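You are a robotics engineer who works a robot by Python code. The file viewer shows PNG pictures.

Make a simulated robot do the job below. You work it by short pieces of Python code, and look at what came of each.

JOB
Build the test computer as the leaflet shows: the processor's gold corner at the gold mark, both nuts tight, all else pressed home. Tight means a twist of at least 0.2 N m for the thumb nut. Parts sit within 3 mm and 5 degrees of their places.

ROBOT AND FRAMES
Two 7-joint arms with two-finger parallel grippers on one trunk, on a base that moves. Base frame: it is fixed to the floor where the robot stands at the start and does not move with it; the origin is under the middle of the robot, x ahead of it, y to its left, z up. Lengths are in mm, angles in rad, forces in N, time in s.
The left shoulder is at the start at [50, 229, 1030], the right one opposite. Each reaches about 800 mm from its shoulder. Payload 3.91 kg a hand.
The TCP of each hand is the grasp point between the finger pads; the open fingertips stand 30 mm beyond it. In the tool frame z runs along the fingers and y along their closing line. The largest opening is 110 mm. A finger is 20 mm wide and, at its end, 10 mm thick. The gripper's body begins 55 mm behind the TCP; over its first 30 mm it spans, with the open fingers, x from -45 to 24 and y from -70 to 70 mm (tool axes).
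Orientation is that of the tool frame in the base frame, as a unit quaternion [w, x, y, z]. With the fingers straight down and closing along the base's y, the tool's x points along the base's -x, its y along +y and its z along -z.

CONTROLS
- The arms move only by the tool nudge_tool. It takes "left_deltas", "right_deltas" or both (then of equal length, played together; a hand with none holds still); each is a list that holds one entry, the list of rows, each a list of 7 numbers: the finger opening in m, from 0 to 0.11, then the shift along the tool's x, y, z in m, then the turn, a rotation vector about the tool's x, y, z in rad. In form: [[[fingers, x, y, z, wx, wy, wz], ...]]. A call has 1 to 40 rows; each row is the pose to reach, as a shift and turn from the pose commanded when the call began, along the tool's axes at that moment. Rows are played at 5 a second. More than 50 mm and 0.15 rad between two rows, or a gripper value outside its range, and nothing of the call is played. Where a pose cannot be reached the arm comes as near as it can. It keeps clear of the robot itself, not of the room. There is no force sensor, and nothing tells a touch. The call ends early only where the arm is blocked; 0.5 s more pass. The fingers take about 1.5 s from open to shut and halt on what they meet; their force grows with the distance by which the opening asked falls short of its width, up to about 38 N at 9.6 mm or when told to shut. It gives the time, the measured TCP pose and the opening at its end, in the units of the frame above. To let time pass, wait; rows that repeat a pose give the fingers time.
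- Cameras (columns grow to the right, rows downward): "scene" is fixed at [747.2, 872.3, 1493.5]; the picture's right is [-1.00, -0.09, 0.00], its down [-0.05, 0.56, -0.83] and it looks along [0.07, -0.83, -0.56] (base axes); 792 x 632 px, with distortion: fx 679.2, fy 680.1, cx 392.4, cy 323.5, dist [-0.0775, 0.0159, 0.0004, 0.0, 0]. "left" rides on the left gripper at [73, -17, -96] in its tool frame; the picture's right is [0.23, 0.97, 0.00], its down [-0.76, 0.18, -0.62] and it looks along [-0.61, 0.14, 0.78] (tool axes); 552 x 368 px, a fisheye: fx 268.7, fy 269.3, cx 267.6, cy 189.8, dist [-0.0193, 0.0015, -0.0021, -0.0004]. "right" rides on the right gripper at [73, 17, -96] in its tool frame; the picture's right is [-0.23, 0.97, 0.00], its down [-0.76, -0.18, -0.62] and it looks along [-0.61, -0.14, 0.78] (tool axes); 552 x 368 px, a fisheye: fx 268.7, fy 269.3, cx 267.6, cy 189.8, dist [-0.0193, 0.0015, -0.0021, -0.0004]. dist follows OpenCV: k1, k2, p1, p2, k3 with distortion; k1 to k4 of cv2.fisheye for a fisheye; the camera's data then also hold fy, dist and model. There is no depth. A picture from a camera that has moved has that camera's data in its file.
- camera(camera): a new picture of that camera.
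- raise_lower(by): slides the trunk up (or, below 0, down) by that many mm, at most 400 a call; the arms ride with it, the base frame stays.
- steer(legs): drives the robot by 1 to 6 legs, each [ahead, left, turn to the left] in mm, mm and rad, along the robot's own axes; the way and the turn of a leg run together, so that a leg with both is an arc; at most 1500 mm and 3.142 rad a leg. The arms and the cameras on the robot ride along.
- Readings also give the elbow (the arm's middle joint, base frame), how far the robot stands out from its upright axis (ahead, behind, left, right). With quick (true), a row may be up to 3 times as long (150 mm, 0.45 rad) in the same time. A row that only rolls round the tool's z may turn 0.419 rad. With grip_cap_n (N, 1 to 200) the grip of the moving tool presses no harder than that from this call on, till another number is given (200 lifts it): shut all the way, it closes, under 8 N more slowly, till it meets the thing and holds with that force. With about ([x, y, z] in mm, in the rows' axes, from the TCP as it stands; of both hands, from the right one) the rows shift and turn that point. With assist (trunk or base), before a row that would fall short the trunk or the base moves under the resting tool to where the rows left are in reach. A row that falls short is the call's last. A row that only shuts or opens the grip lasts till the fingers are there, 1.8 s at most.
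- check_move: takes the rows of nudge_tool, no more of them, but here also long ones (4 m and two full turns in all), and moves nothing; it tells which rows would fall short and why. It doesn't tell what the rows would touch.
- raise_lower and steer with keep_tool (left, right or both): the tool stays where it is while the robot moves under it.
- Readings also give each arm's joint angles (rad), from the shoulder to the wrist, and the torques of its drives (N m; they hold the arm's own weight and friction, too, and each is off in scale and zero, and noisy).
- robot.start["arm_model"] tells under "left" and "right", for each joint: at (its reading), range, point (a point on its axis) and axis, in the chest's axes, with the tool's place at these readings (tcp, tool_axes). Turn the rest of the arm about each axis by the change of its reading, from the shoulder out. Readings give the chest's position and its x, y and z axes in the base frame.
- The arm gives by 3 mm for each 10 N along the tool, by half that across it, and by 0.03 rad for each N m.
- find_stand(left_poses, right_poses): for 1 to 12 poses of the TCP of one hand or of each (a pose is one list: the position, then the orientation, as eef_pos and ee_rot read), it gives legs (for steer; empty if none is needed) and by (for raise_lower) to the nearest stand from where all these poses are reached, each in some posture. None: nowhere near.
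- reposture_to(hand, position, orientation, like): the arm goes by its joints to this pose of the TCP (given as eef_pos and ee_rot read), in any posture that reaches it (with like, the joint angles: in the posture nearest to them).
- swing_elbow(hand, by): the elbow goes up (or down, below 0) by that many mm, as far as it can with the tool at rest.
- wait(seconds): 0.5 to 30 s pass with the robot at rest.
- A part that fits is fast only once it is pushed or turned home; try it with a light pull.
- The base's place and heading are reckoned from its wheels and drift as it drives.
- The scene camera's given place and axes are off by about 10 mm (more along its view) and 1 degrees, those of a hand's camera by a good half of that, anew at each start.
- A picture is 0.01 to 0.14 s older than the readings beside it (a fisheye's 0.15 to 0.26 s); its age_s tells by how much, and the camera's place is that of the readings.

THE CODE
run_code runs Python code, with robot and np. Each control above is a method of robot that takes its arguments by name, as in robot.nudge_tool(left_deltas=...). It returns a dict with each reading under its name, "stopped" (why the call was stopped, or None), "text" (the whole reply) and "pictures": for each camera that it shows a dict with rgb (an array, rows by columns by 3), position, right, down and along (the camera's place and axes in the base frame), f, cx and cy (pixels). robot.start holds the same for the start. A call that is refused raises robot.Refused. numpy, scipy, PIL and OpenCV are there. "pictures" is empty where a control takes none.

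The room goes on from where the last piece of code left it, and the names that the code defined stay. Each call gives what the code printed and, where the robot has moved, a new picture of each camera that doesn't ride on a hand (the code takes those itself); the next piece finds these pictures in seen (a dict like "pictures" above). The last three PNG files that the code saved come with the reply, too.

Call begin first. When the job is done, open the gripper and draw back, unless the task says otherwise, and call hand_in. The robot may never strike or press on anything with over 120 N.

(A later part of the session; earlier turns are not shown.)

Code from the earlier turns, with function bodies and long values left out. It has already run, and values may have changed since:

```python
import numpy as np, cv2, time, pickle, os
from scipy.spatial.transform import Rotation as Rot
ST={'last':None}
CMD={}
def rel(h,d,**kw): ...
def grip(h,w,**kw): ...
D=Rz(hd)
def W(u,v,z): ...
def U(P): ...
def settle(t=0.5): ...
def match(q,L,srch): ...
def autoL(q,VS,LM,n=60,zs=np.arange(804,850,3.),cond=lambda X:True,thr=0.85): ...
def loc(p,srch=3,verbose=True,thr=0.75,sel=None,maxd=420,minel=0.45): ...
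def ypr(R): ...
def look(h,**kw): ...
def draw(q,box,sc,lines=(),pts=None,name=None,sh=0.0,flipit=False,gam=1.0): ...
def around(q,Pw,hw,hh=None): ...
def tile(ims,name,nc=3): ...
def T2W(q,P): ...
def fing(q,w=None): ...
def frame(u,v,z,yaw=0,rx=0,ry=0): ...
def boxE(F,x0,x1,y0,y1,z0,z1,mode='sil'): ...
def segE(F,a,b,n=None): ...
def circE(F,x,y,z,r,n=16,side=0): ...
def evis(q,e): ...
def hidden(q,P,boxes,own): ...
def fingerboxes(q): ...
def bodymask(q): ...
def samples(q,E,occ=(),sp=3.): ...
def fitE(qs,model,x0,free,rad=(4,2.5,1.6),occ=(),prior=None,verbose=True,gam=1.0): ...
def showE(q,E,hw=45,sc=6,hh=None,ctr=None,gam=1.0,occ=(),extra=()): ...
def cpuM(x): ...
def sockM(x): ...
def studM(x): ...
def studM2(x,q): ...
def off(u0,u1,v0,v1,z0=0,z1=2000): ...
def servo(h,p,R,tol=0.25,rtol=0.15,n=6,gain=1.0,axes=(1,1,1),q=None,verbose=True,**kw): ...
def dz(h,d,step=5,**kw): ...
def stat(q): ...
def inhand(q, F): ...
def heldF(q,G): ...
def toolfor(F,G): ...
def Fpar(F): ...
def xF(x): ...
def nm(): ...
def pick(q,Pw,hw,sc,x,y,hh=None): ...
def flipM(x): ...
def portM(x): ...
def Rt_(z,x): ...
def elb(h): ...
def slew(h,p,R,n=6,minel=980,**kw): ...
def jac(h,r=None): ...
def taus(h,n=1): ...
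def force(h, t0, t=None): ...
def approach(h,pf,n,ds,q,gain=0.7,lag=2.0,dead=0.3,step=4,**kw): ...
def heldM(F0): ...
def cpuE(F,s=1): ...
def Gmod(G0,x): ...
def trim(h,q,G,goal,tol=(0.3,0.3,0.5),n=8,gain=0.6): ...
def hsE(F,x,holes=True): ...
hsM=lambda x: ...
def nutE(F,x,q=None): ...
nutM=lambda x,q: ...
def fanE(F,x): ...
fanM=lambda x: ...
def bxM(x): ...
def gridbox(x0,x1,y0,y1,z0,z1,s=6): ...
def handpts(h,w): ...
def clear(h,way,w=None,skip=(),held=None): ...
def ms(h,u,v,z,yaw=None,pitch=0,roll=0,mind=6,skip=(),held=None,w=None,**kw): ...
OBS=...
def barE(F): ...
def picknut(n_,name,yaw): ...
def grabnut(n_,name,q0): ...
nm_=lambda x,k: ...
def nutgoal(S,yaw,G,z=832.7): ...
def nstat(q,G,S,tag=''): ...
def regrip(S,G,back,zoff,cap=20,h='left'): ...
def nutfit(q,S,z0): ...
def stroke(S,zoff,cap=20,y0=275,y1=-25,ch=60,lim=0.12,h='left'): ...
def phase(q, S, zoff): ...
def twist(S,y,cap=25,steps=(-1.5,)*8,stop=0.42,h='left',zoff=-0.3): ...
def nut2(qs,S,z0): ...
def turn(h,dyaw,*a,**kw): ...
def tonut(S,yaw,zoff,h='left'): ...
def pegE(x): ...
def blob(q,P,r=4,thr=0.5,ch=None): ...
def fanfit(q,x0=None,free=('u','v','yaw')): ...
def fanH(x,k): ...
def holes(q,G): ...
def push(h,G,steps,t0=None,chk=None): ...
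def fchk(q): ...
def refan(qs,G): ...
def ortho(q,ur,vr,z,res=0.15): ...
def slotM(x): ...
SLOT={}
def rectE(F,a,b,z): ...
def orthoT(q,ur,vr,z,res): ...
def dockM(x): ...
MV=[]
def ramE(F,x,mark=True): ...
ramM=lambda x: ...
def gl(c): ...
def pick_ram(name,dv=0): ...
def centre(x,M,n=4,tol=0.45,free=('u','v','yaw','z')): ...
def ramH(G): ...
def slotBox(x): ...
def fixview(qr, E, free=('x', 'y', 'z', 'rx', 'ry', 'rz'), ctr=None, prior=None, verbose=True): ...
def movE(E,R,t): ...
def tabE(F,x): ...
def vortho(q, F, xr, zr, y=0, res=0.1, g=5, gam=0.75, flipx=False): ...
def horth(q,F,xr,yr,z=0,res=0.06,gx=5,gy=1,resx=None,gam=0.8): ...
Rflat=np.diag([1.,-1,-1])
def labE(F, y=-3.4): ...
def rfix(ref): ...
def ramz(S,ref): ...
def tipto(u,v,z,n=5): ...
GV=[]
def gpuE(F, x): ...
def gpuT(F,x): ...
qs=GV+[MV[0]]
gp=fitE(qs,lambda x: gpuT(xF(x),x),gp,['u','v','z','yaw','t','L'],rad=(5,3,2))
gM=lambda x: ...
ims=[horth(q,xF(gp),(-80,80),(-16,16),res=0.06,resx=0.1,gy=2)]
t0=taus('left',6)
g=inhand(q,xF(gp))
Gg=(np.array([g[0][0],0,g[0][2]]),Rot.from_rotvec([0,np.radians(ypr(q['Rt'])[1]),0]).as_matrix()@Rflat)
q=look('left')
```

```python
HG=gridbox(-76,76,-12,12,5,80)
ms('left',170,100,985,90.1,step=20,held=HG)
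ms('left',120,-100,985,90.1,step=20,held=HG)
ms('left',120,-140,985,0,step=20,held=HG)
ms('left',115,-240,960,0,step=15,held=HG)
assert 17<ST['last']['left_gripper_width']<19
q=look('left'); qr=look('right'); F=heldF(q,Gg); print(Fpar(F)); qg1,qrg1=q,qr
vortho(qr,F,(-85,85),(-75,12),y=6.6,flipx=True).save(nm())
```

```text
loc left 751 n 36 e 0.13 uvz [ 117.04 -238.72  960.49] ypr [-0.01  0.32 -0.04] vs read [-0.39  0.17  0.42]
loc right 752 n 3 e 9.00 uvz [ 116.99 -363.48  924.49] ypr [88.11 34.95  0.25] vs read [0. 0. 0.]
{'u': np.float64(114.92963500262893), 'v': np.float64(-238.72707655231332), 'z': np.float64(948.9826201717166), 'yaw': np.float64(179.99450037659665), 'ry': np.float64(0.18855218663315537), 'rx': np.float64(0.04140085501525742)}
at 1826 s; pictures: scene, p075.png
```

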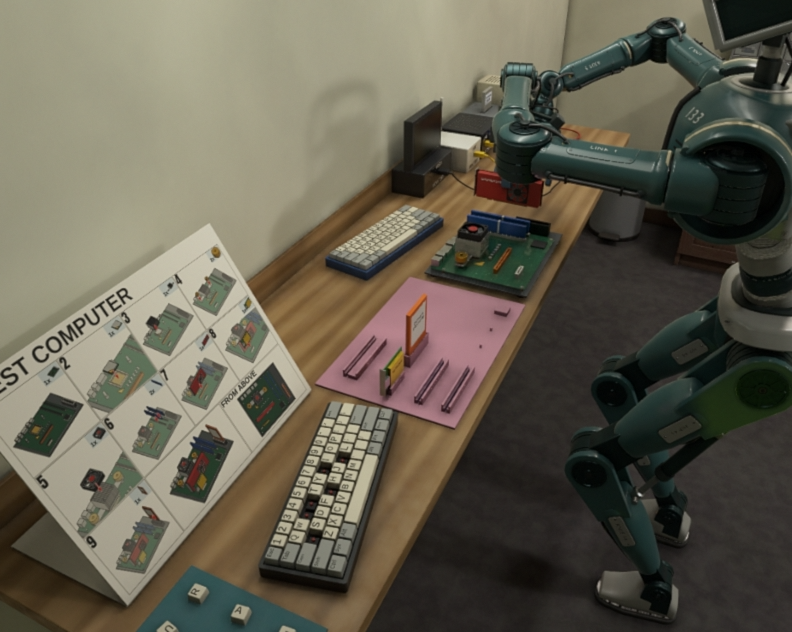

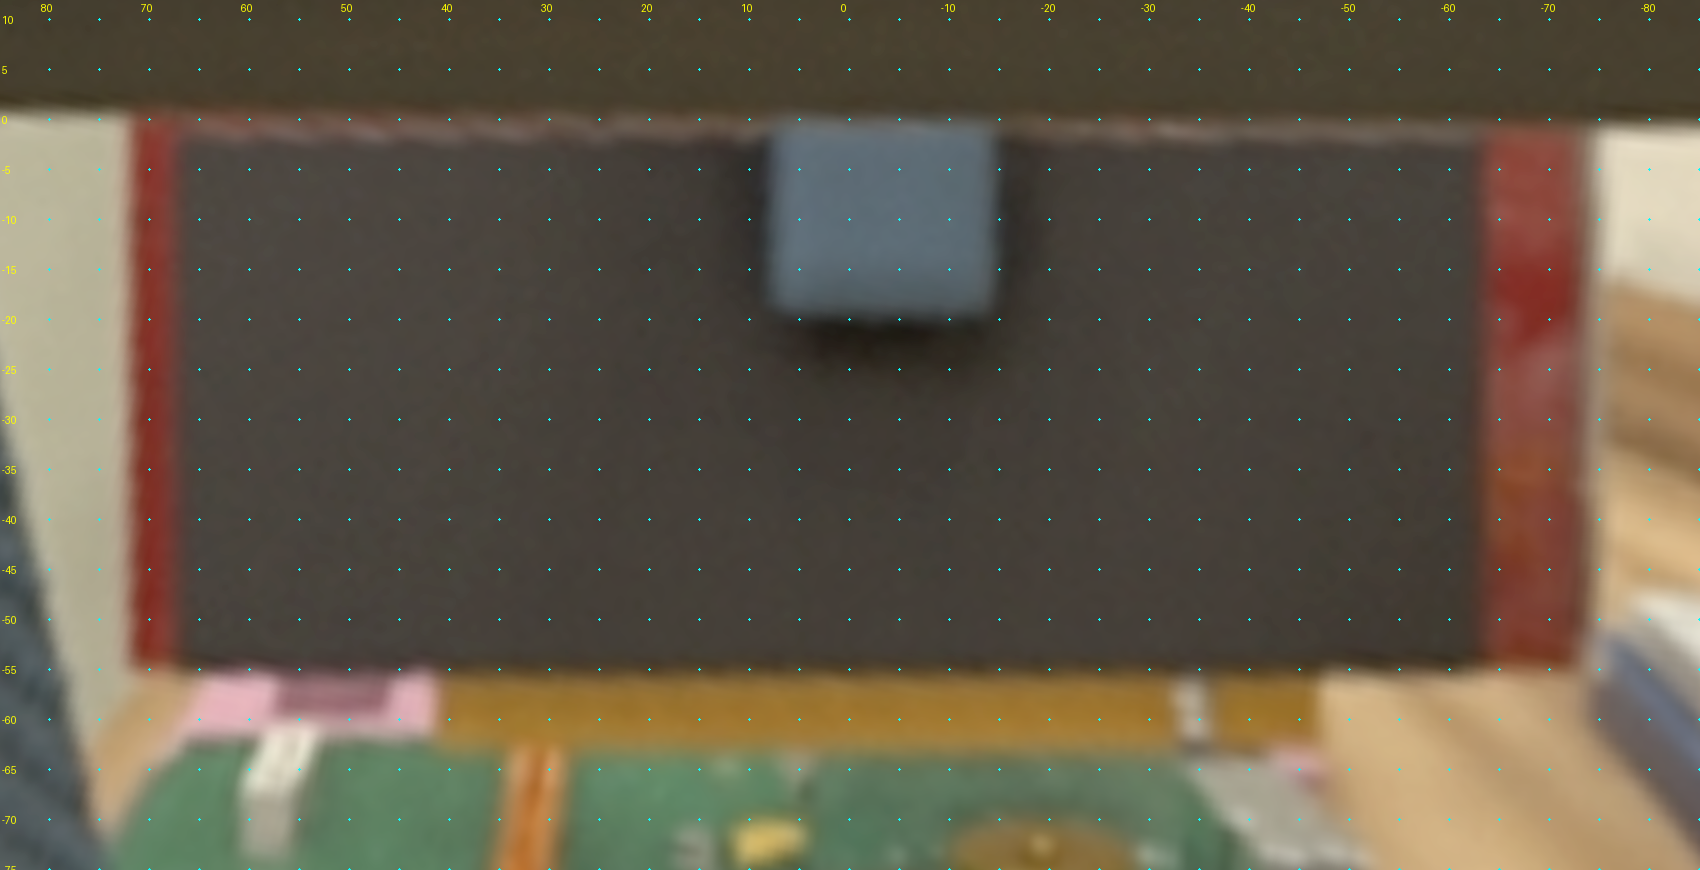

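```python
Gt=(Gg[0]+Gg[1]@np.array([-1.8,5.75,-63]),Gg[1]); print(Gt[0])
Sg=SLOT['gpu']; Ft=frame(Sg['u'],Sg['v'],822.7,-89.75); pT,RT=toolfor(Ft,Gt); print(U(pT),ypr(RT))
ms('left',110,-130,985,0,step=15,held=HG)
ms('left',70,-104.3,985,90.25,step=15,held=HG)
ms('left',70,-104.3,925,90.25,step=10,held=HG)
q=servo('left',pT+[0,0,18],RT,tol=0.5,rtol=0.3,gain=0.8,n=3); print(Fpar(heldF(q,Gt)))
ms('right',80,-340,935,-272,30,step=12); qr=look('right')
F=heldF(q,Gg)
tile([horth(q,F,(40,80),(-2,14),z=0,res=0.04,resx=0.05),horth(q,F,(40,80),(-2,14),z=-55,res=0.04,resx=0.05)],nm(),2)
Fe=frame(Sg['u'],Sg['v'],Sg['z'],0.25)
tile([vortho(qr,Fe,(-25,25),(-15,40),y=-48.85,res=0.07,g=5),draw(q,around(q,Ft[0]+[0,0,30],130),3,flipit=True)],nm(),2)
```

```text
[ 0.52 -5.75 74.5 ]
[  70.   -104.33  897.2 ] [90.25  0.13 -0.  ]
  servo 0 n 27 e 0.14 err [ 0.77 -0.63 -9.32] rot [-0.07 -0.13 -0.08]
  servo 1 n 24 e 0.14 err [ 0.42  0.14 -1.57] rot [-0.07 -0.15 -0.07]
  servo 2 n 23 e 0.14 err [-0.39 -0.6   0.06] rot [ 0.43  0.09 -0.07]
  servo 3 n 24 e 0.16 err [ 0.83 -0.15  0.07] rot [ 0.07  0.26 -0.09]
{'u': np.float64(75.25831091734126), 'v': np.float64(-104.57765542738233), 'z': np.float64(840.6625328789921), 'yaw': np.float64(-89.66413707304373), 'ry': np.float64(-0.06880423355251875), 'rx': np.float64(0.26443196651387574)}
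loc right 757 n 4 e 0.12 uvz [  78.85 -339.85  933.58] ypr [88.01 29.8   0.06] vs read [ 0.14 -0.16  0.01]
at 1841 s; pictures: scene, p076.png, p077.png
```

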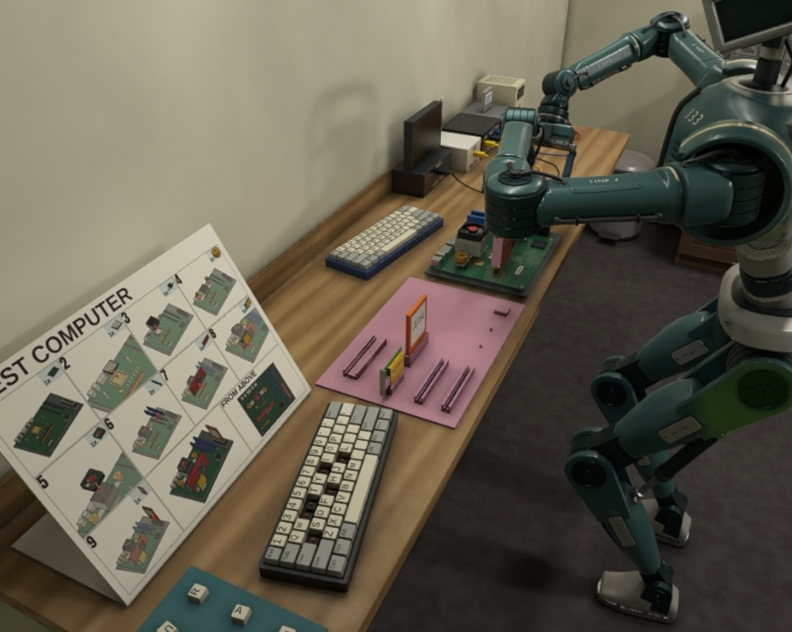

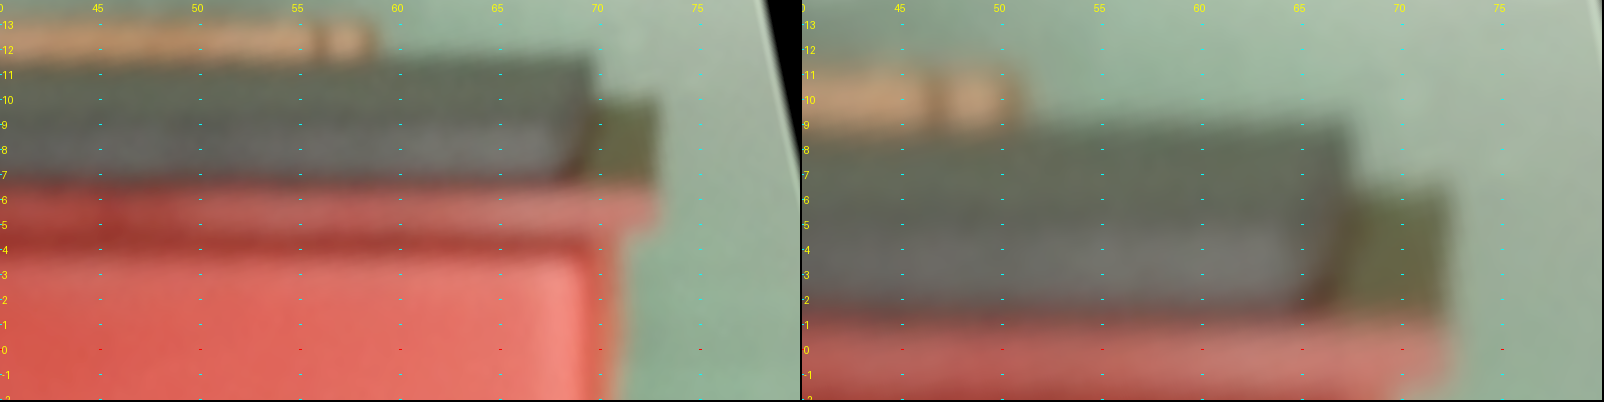

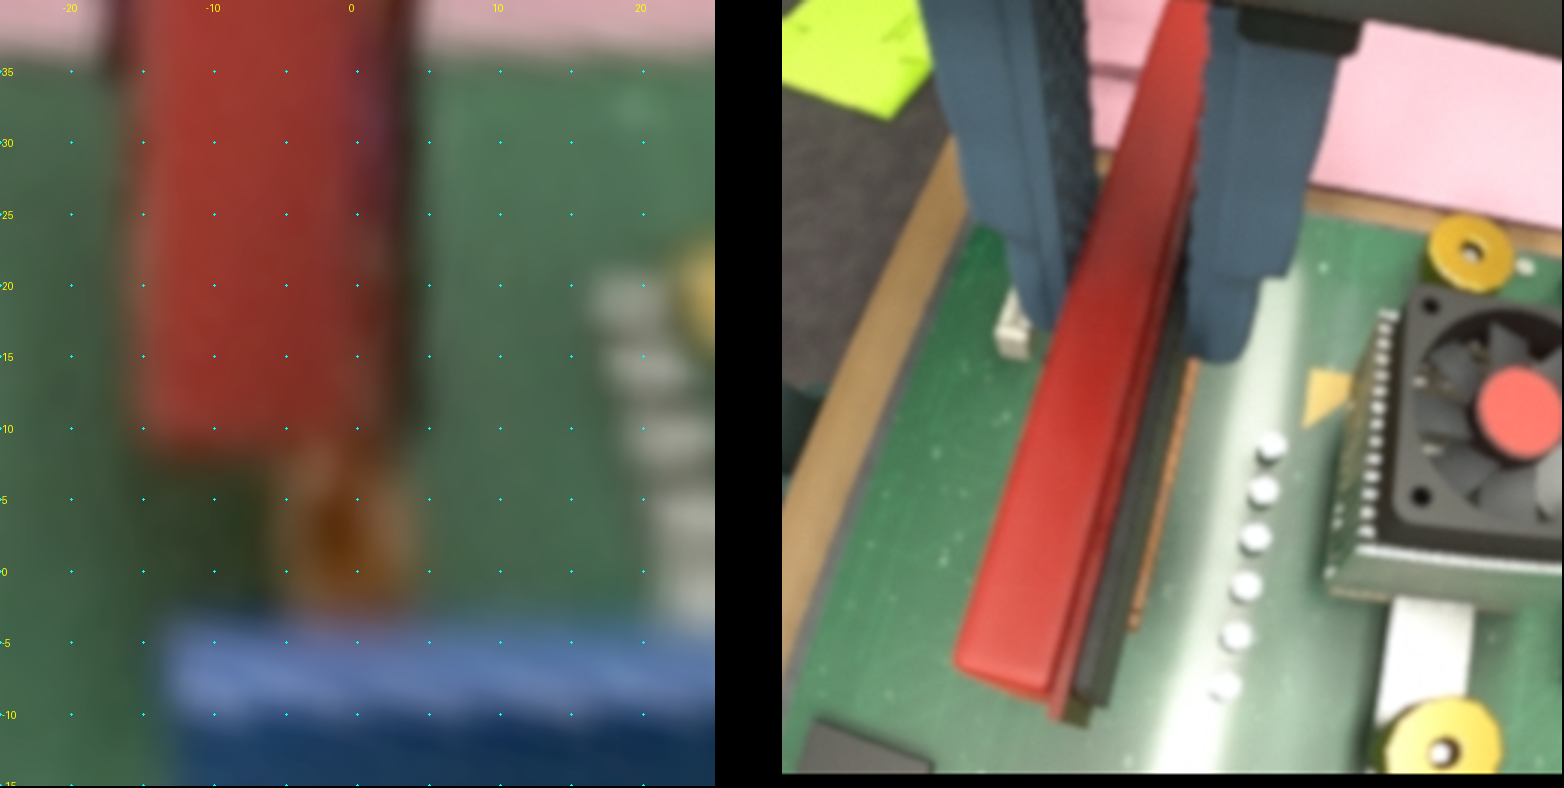

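```python
Gt=(Gt[0]+np.array([-0.25,0.05,0]),Gt[1])
q=trim('left',q,Gt,(Sg['u'],Sg['v'],833.5),tol=(0.3,0.4,1.2),n=5); print(Fpar(heldF(q,Gt)))
pT=Ft[0]-q['Rt']@Gt[0]
t0=taus('left',6)
res=approach('left',pT,np.array([0,0,1.]),[9,8,7,6,5,4,3,2,1,0,-1],q,lag=2.2,dead=0.3)
q=look('left'); print(Fpar(heldF(q,Gt)),(CMD['left'][0]-q['t'])@D)
```

```text
trim 0 [ 0.54 -0.32 -7.16] w 17.9 n 24
  trim 1 [-0.38  0.01 -3.1 ] w 17.9 n 23
  trim 2 [ 0.57  0.15 -2.43] w 17.9 n 22
  trim 3 [-0.84  0.74  0.12] w 17.9 n 24
  trim 4 [-0.49  0.59  0.09] w 17.9 n 24
  trim 5 [ 0.8  -0.87  0.06] w 17.9 n 22
{'u': np.float64(74.9493777204541), 'v': np.float64(-103.78490013010563), 'z': np.float64(833.4415737448224), 'yaw': np.float64(-89.66862193699225), 'ry': np.float64(-0.04695535802227228), 'rx': np.float64(0.1945372129285198)}
  d 9.0 at 9.13 lag 0.13 lat [-0.26 -0.06  0.  ] F [ 0.5 -0.1  1.1] w 17.9 n 22 e 0.25 ypr [90.35  0.05 -0.21]
  d 8.0 at 7.98 lag -0.02 lat [-0.21 -0.08  0.  ] F [-0.  -0.6 -0.4] w 17.9 n 23 e 0.16 ypr [90.28  0.12 -0.24]
  d 7.0 at 7.63 lag 0.63 lat [-0.11 -0.56  0.  ] F [ 0.3  0.9 -0.4] w 17.9 n 23 e 0.20 ypr [90.29  0.18 -0.19]
  d 6.0 at 7.08 lag 1.08 lat [-0.34 -0.07  0.  ] F [-1.6  2.1 -2. ] w 17.9 n 22 e 0.18 ypr [90.28  0.01 -0.36]
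  d 5.0 at 6.63 lag 1.63 lat [-0.28 -0.2   0.  ] F [-0.7 -0.8 -3.1] w 17.9 n 22 e 0.23 ypr [90.27  0.19 -0.31]
  d 4.0 at 6.05 lag 2.05 lat [-0.16 -0.05  0.  ] F [-0.1 -0.5 -6. ] w 17.9 n 21 e 0.22 ypr [90.25  0.2  -0.29]
  d 3.0 at 5.80 lag 2.80 lat [-0.28 -0.02  0.  ] F [ 0.2 -0.3 -7.6] w 17.9 n 20 e 0.20 ypr [90.26  0.22 -0.35]
  contact
loc left 770 n 20 e 0.23 uvz [  69.52 -104.57  902.97] ypr [90.27  0.22 -0.35] vs read [ 0.09 -0.41 -0.57]
{'u': np.float64(75.66846609747329), 'v': np.float64(-104.52574953467807), 'z': np.float64(828.501599809468), 'yaw': np.float64(-89.72997061760483), 'ry': np.float64(0.0893309520857279), 'rx': np.float64(0.34709628562098876)} [ 1.66 -0.08 -2.  ]
at 1856 s; pictures: scene
```

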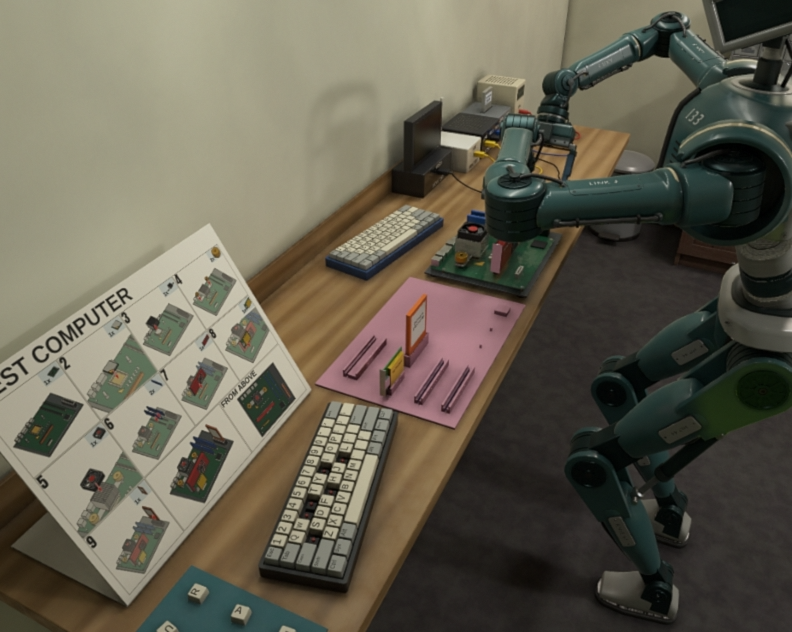

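```python
o=push('left',Gt,[-1,-1,-1.5,-1.5],t0)
q=o[-1]; F=heldF(q,Gg)
tile([horth(q,F,(40,80),(-2,14),z=0,res=0.04,resx=0.05),horth(q,F,(40,80),(-2,14),z=-55,res=0.04,resx=0.05)],nm(),2)
```

```text
dz -1.0 part 75.62 -104.69 827.75 ypr -89.72 0.22 0.59 cmd-act [ 2.02  0.26 -2.22] F [-0.68 -0.68 -9.69] w 17.9 n 21  
 dz -1.0 part 75.64 -104.70 827.48 ypr -89.70 0.21 0.42 cmd-act [ 1.78  0.25 -2.97] F [ -0.4    0.39 -10.35] w 17.9 n 21  
 dz -1.5 part 75.67 -104.65 826.98 ypr -89.72 0.26 0.41 cmd-act [ 1.74  0.27 -3.97] F [ -0.35  -0.54 -11.56] w 17.9 n 20  
 dz -1.5 part 75.60 -104.62 824.54 ypr -89.73 0.21 0.21 cmd-act [ 1.56  0.17 -3.06] F [ 1.44  1.11 -9.84] w 17.9 n 22
at 1859 s; pictures: scene, p078.png
```

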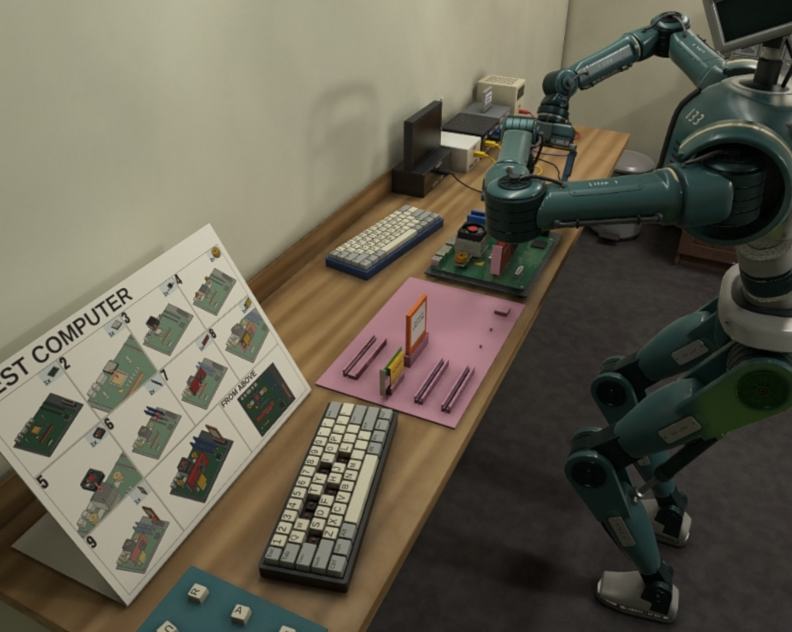

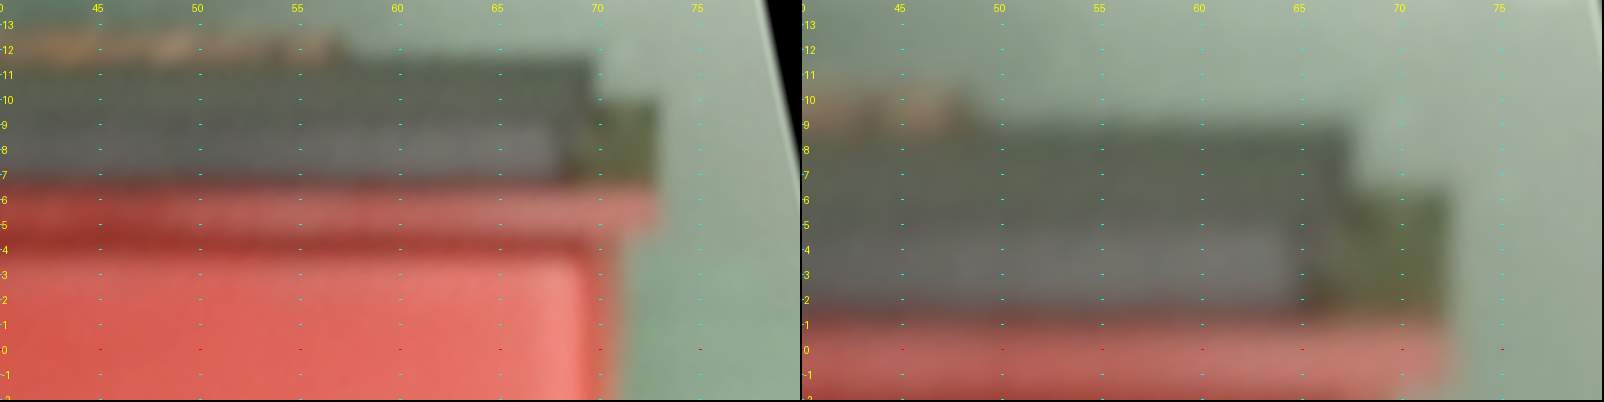

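```python
o=push('left',Gt,[-1.5,-1.5,-2,-2,-2],t0)
```

```text
dz -1.5 part 75.67 -104.58 824.21 ypr -89.72 0.33 0.33 cmd-act [ 1.63  0.28 -4.21] F [  0.23  -0.25 -10.54] w 17.9 n 22  
 dz -1.5 part 75.75 -104.59 823.63 ypr -89.70 0.24 0.33 cmd-act [ 1.56  0.19 -5.13] F [  0.62   0.05 -11.95] w 17.9 n 22  
 dz -2.0 part 75.71 -104.56 823.28 ypr -89.70 0.06 0.16 cmd-act [ 1.38 -0.08 -6.8 ] F [  3.83  -1.9  -17.63] w 17.9 n 21  
 dz -2.0 part 75.77 -104.58 823.33 ypr -89.68 -0.04 0.34 cmd-act [ 1.54 -0.18 -8.84] F [  2.26  -4.11 -21.12] w 17.9 n 21  
 dz -2.0 part 75.78 -104.59 823.32 ypr -89.69 -0.04 0.36 cmd-act [  1.56  -0.18 -10.82] F [  4.24  -2.5  -25.64] w 17.9 n 21
at 1864 s; pictures: scene
```

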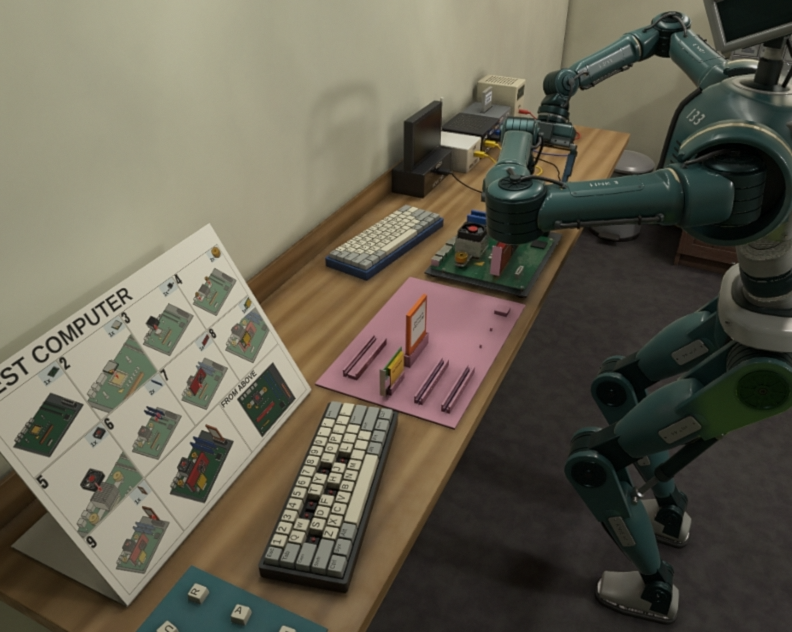

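```python
o=push('left',Gt,[6,4],t0)
rel('left',D@np.array([-1.0,0,0]))
o=push('left',Gt,[2,1,1,0.8],t0)
```

```text
dz +6.0 part 75.74 -104.58 823.24 ypr -89.70 -0.04 0.44 cmd-act [ 1.72 -0.19 -4.73] F [  1.19  -0.68 -12.18] w 17.9 n 21  
 dz +4.0 part 75.73 -104.59 823.28 ypr -89.70 -0.05 0.49 cmd-act [ 1.8  -0.18 -0.77] F [-2.75 -0.25 -3.81] w 17.9 n 22  
 dz +2.0 part 75.68 -104.60 823.27 ypr -89.72 -0.04 0.60 cmd-act [ 0.99 -0.17  1.26] F [-3.86  1.68  0.31] w 17.9 n 22  
 dz +1.0 part 75.66 -104.59 823.22 ypr -89.71 -0.01 0.48 cmd-act [ 0.84 -0.14  2.29] F [-3.63  0.4   1.47] w 17.9 n 21  
 dz +1.0 part 75.70 -104.59 823.39 ypr -89.71 -0.08 0.17 cmd-act [ 0.4  -0.23  3.09] F [-0.39  0.82  5.96] w 17.9 n 22  
 dz +0.8 part 75.62 -104.58 823.38 ypr -89.72 -0.16 0.23 cmd-act [ 0.56 -0.34  3.91] F [-2.39 -0.33 10.35] w 17.9 n 21
at 1870 s; pictures: scene
```

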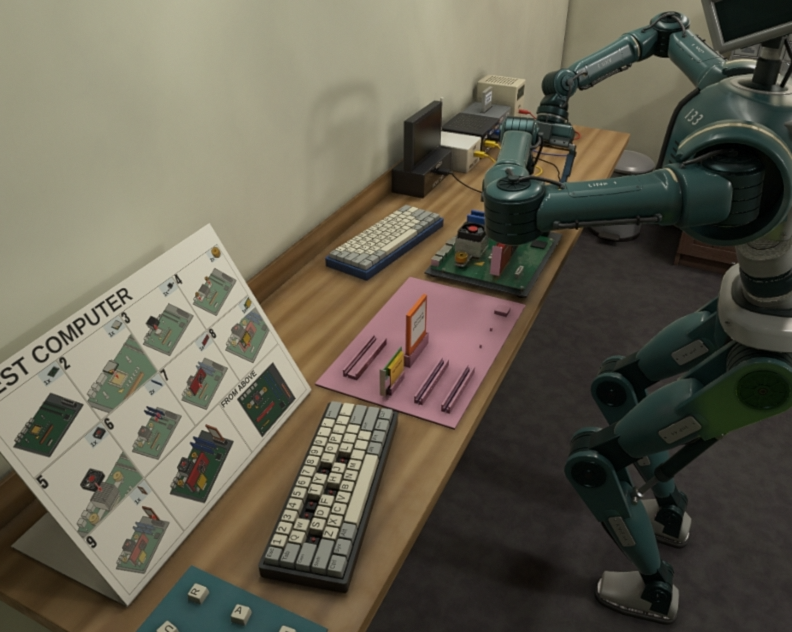

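```python
o=push('left',Gt,[-5,-5,-4.5],t0)
lagz=((CMD['left'][0]-o[-1]['t'])@D)[2]; dz('left',-lagz+0.3)
grip('left',30); dz('left',50,step=8); q=look('left')
OBS['gpuA']=(60,80,-180,-28,800,892); off(58,84,-182,-26)
qgp=q
ms('left',70,-100,975,90,step=20)
ms('left',117,200,975,90,step=25); grip('left',80)
NV2=[]
for (u,v,z,yaw,pit) in [(117,329,945,90,0),(117,329,945,0,0),(80,329,905,0,0),(50,329,890,0,15),(50,329,950,0,0),(140,329,950,180,0),(150,329,905,180,0),(117,329,950,180,0),(117,329,950,270,0)]:
    try:
        ms('left',u,v,z,yaw,pit,step=25); NV2.append(look('left'))
    except Exception as e: print('skip',u,v,z,yaw,e)
tile([draw(k,around(k,W(117,329,840),70),4,flipit=True) for k in NV2],nm(),3)
```

```text
dz -5.0 part 75.68 -104.59 823.35 ypr -89.68 -0.12 0.24 cmd-act [ 0.51 -0.28 -1.06] F [-0.79 -1.48 -3.27] w 17.9 n 21  
 dz -5.0 part 75.75 -104.60 823.32 ypr -89.68 -0.08 0.42 cmd-act [ 0.68 -0.22 -6.02] F [  1.34  -2.21 -13.51] w 17.9 n 21  
 dz -4.5 part 75.73 -104.61 823.26 ypr -89.69 -0.04 0.57 cmd-act [  0.89  -0.16 -10.44] F [  2.86  -3.97 -21.6 ] w 17.9 n 21  
loc left 789 n 38 e 0.12 uvz [  68.62 -105.47  948.15] ypr [90.31  0.18 -0.3 ] vs read [ 0.29 -0.92  0.22]
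loc left 790 n 1 e 9.00 uvz [116.02 327.47 946.05] ypr [90.22 -0.15  0.01] vs read [0. 0. 0.]
loc left 791 n 1 e 9.00 uvz [116.3  327.53 945.03] ypr [1.02 0.17 0.5 ] vs read [0. 0. 0.]
loc left 792 n 2 e 9.00 uvz [ 80.47 329.16 905.22] ypr [-0.09 -0.09 -0.15] vs read [0. 0. 0.]
loc left 793 n 3 e 9.00 uvz [ 50.4  329.29 889.89] ypr [-0.03 14.88 -0.28] vs read [0. 0. 0.]
loc left 794 n 4 e 0.13 uvz [ 50.31 329.5  949.08] ypr [-0.07  0.2   0.09] vs read [ 0.19 -0.04  0.15]
loc left 795 n 2 e 9.00 uvz [140.02 330.17 950.38] ypr [179.95  -0.06   0.15] vs read [0. 0. 0.]
loc left 796 n 1 e 9.00 uvz [149.37 330.23 905.45] ypr [179.88  -0.12   0.15] vs read [0. 0. 0.]
loc left 797 n 2 e 9.00 uvz [115.29 328.38 949.8 ] ypr [179.91  -0.04   0.19] vs read [0. 0. 0.]
loc left 798 n 0 e 9.00 uvz [117.33 328.32 951.24] ypr [-90.13   0.03  -0.16] vs read [0. 0. 0.]
at 1911 s; pictures: scene, p079.png
```

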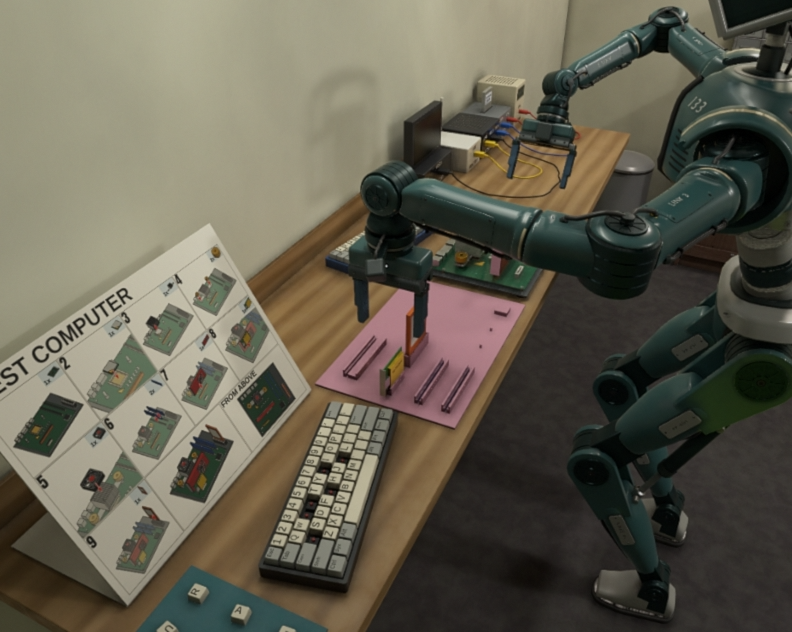

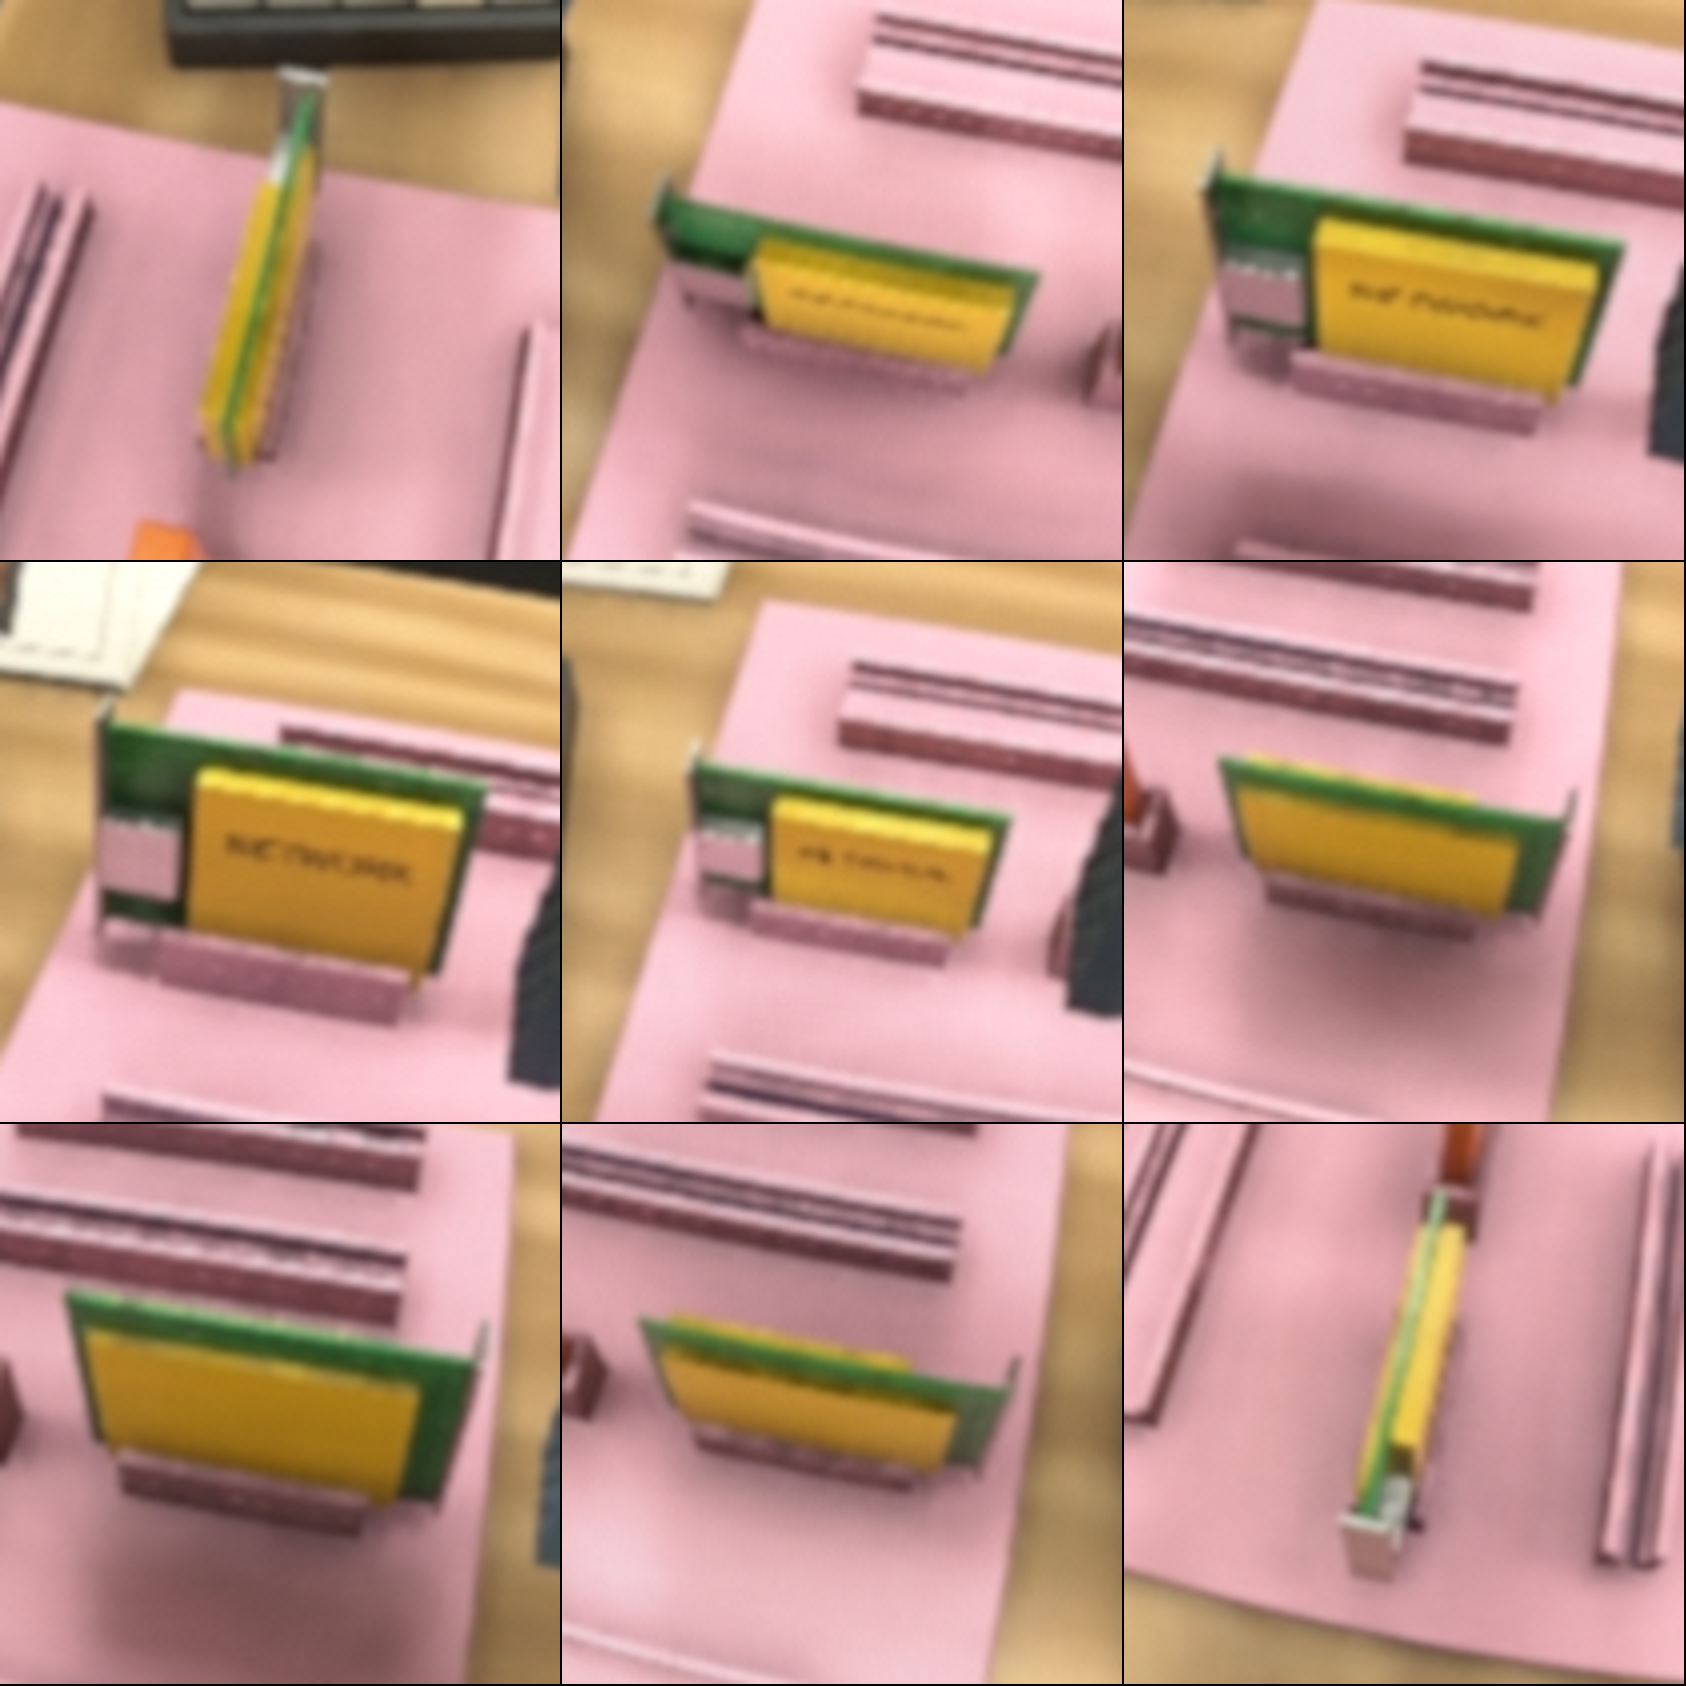

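```python
def nicE(F,x): # origin: middle of the PCB's top edge; x along -v, y to the rear
    E=boxE(F,-x['L'],x['L'],-0.8,0.8,-x['h'],0)
    E+=boxE(F,x['a0'],x['a1'],-x['tf'],-0.8,-x['h'],-x['d'],mode='all')
    E+=boxE(F,x['b0'],x['a1'],0.8,x['tr'],-x['h'],-x['d'],mode='all')
    for e in E:
        if max((e['a']-F[0])@F[1][:,2],(e['b']-F[0])@F[1][:,2])<-x['h']+0.5: e['skip']=True
    return E
nicM=lambda x: nicE(xF(x),x)
nc=dict(u=118.5,v=329,z=857,yaw=-90,L=37,h=44,a0=-17,a1=34,b0=-26,tf=6,tr=3,d=5,rx=0,ry=0)
nc=fitE(NV2,nicM,nc,['u','v','z','yaw'],rad=(6,4,3))
nc=fitE(NV2,nicM,nc,['u','v','z','yaw','L','a0','a1','b0','tf','tr','d'],rad=(4,2.5,1.5))
tile([showE(k,nicM(nc),hw=70,sc=4) for k in NV2],nm(),3)
```

```text
fit n 1033 med 0.54 u=116.85(0.04) v=327.03(0.10) z=858.52(0.05) yaw=-89.67(0.10)
fit n 931 med 0.28 u=116.77(0.04) v=327.72(0.10) z=858.69(0.07) yaw=-89.68(0.09) L=35.92(0.10) a0=-15.75(0.17) a1=35.12(0.14) b0=-25.86(0.18) tf=5.63(0.08) tr=3.30(0.08) d=5.58(0.11)
at 1911 s; pictures: p080.png
```

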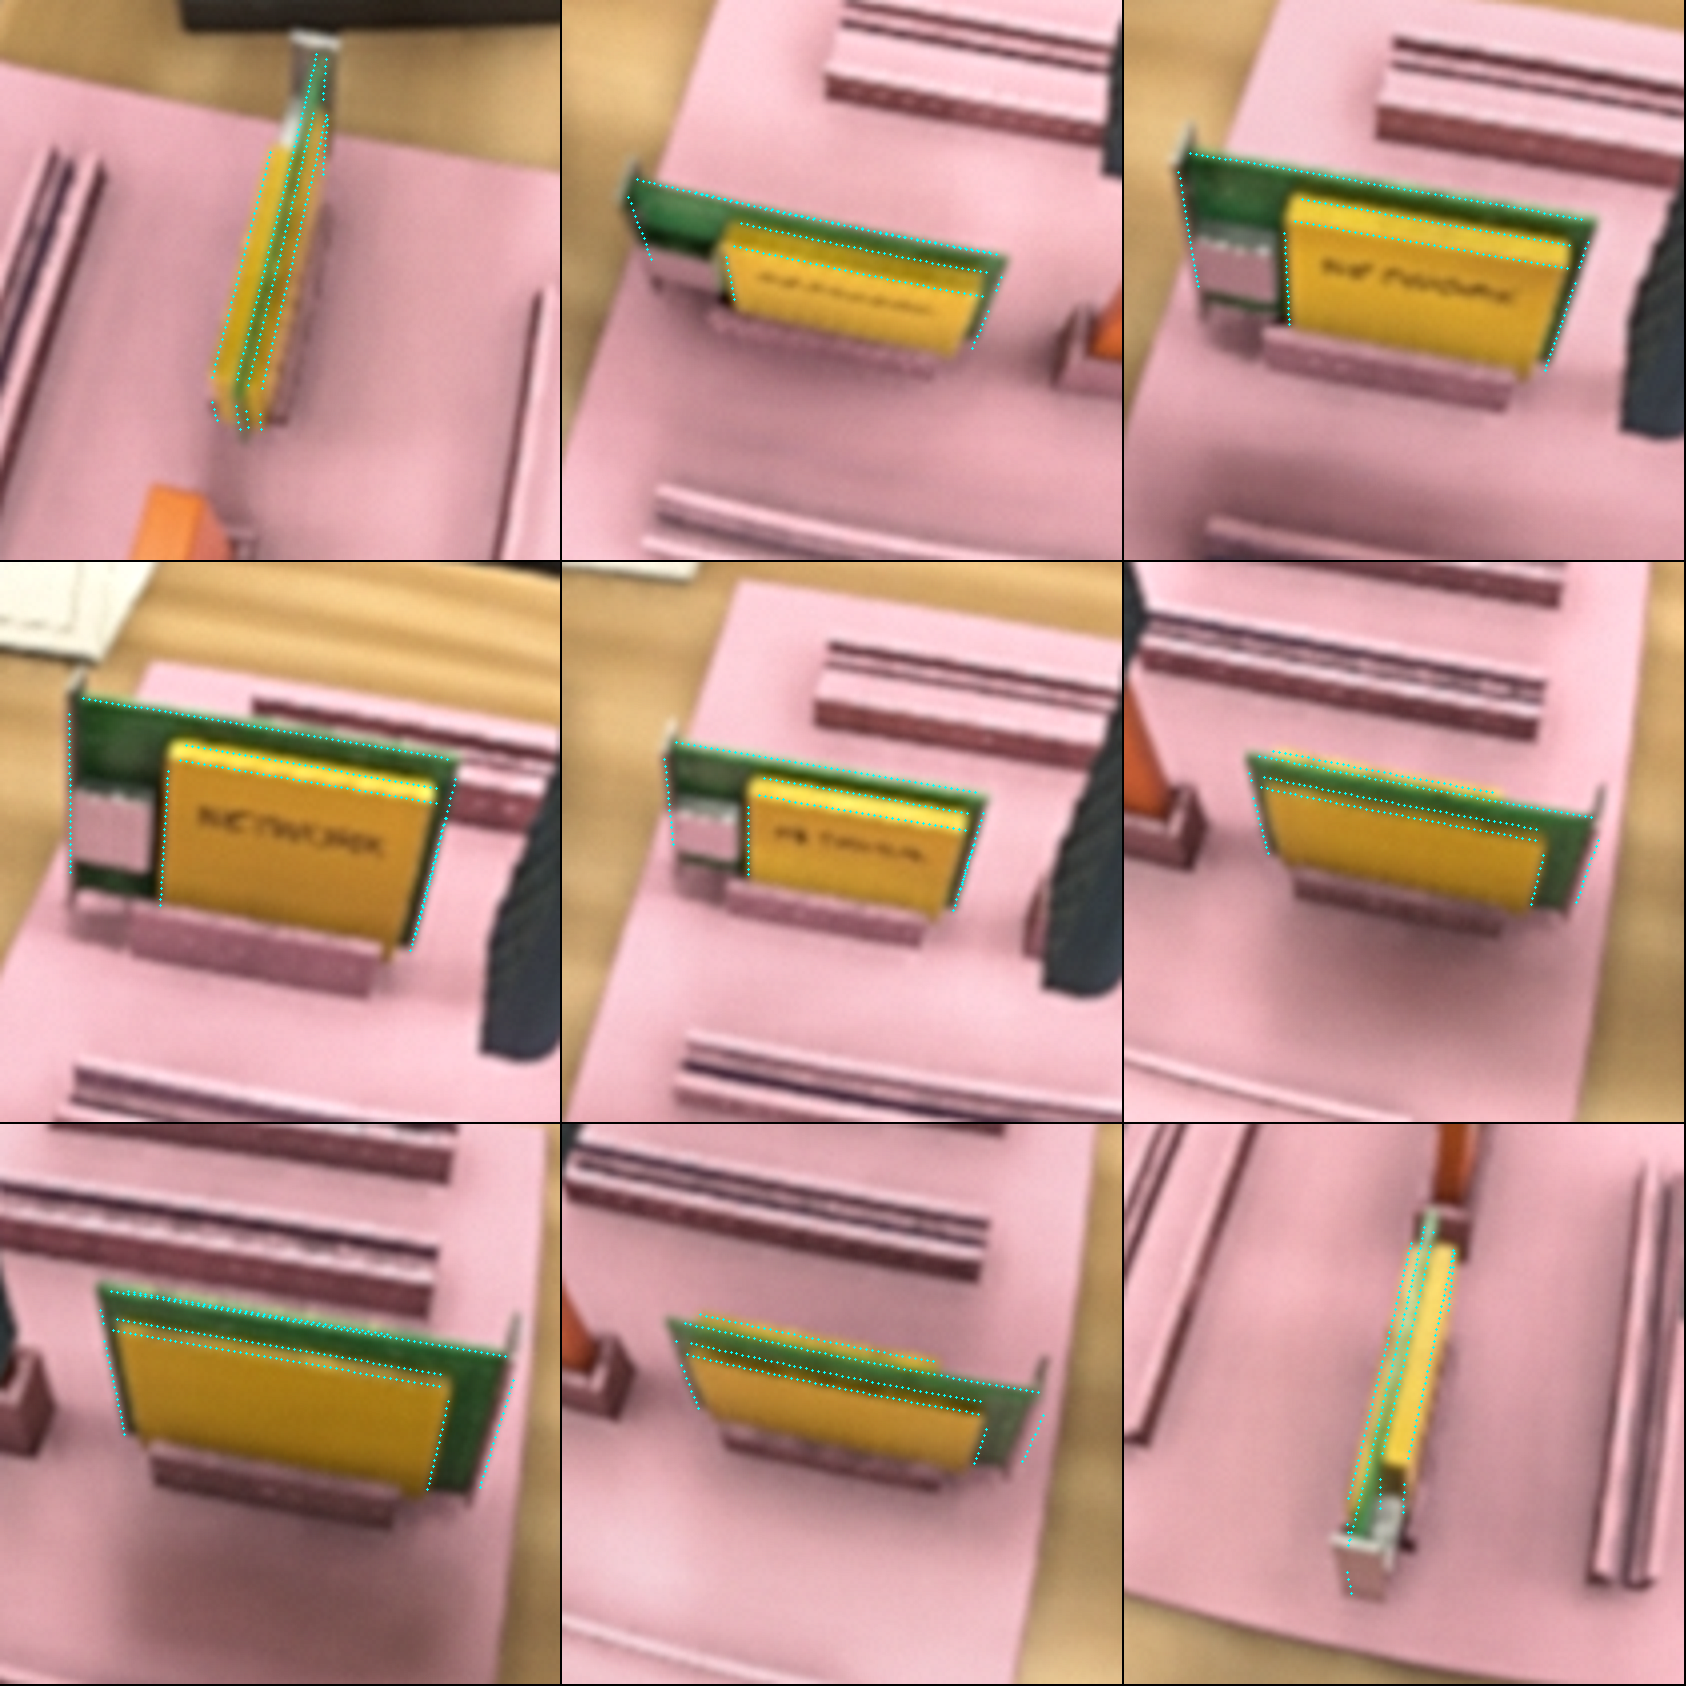

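```python
OBS['nic']=(110,122,291,366,800,862)
ms('left',117,329,960,270,step=20); grip('left',30); ms('left',115.6,323.7,960,90.3,step=20)
ms('left',115.6,323.7,897,90.3,step=10,skip=('nic',))
q=look('left',verbose=False); f=fitE([q],nicM,nc,['u','v','yaw'],rad=(3,2,1.5)); g=inhand(q,xF(f)); print(g[0])
ms('left',115.6,323.7,865,90.3,step=6,skip=('nic',))
for it in range(4):
    q=look('left',verbose=False); f=fitE([q],nicM,nc,['u','v','yaw'],rad=(3,2,1.5)); g=inhand(q,xF(f)); ey=f['yaw']+180-ypr(q['Rt'])[0]; print(g[0],ey,ypr(q['Rt']))
    e=g[0][1]+1.15
    if abs(e)<0.5: break
    rel('left',q['Rt'][:,1]*e*0.8)
tile([showE(q,nicM(f),hw=110,sc=4)],nm(),1)
```

```text
fit n 142 med 0.25 u=116.74(0.05) v=327.04(0.34) yaw=-89.48(0.14)
[-4.76 -0.33 37.31]
fit n 159 med 0.30 u=116.34(0.04) v=327.56(0.29) yaw=-89.74(0.12)
[-3.39 -0.96  6.39] -0.09394070261528498 [90.35  0.05  0.29]
at 1923 s; pictures: scene, p081.png
```

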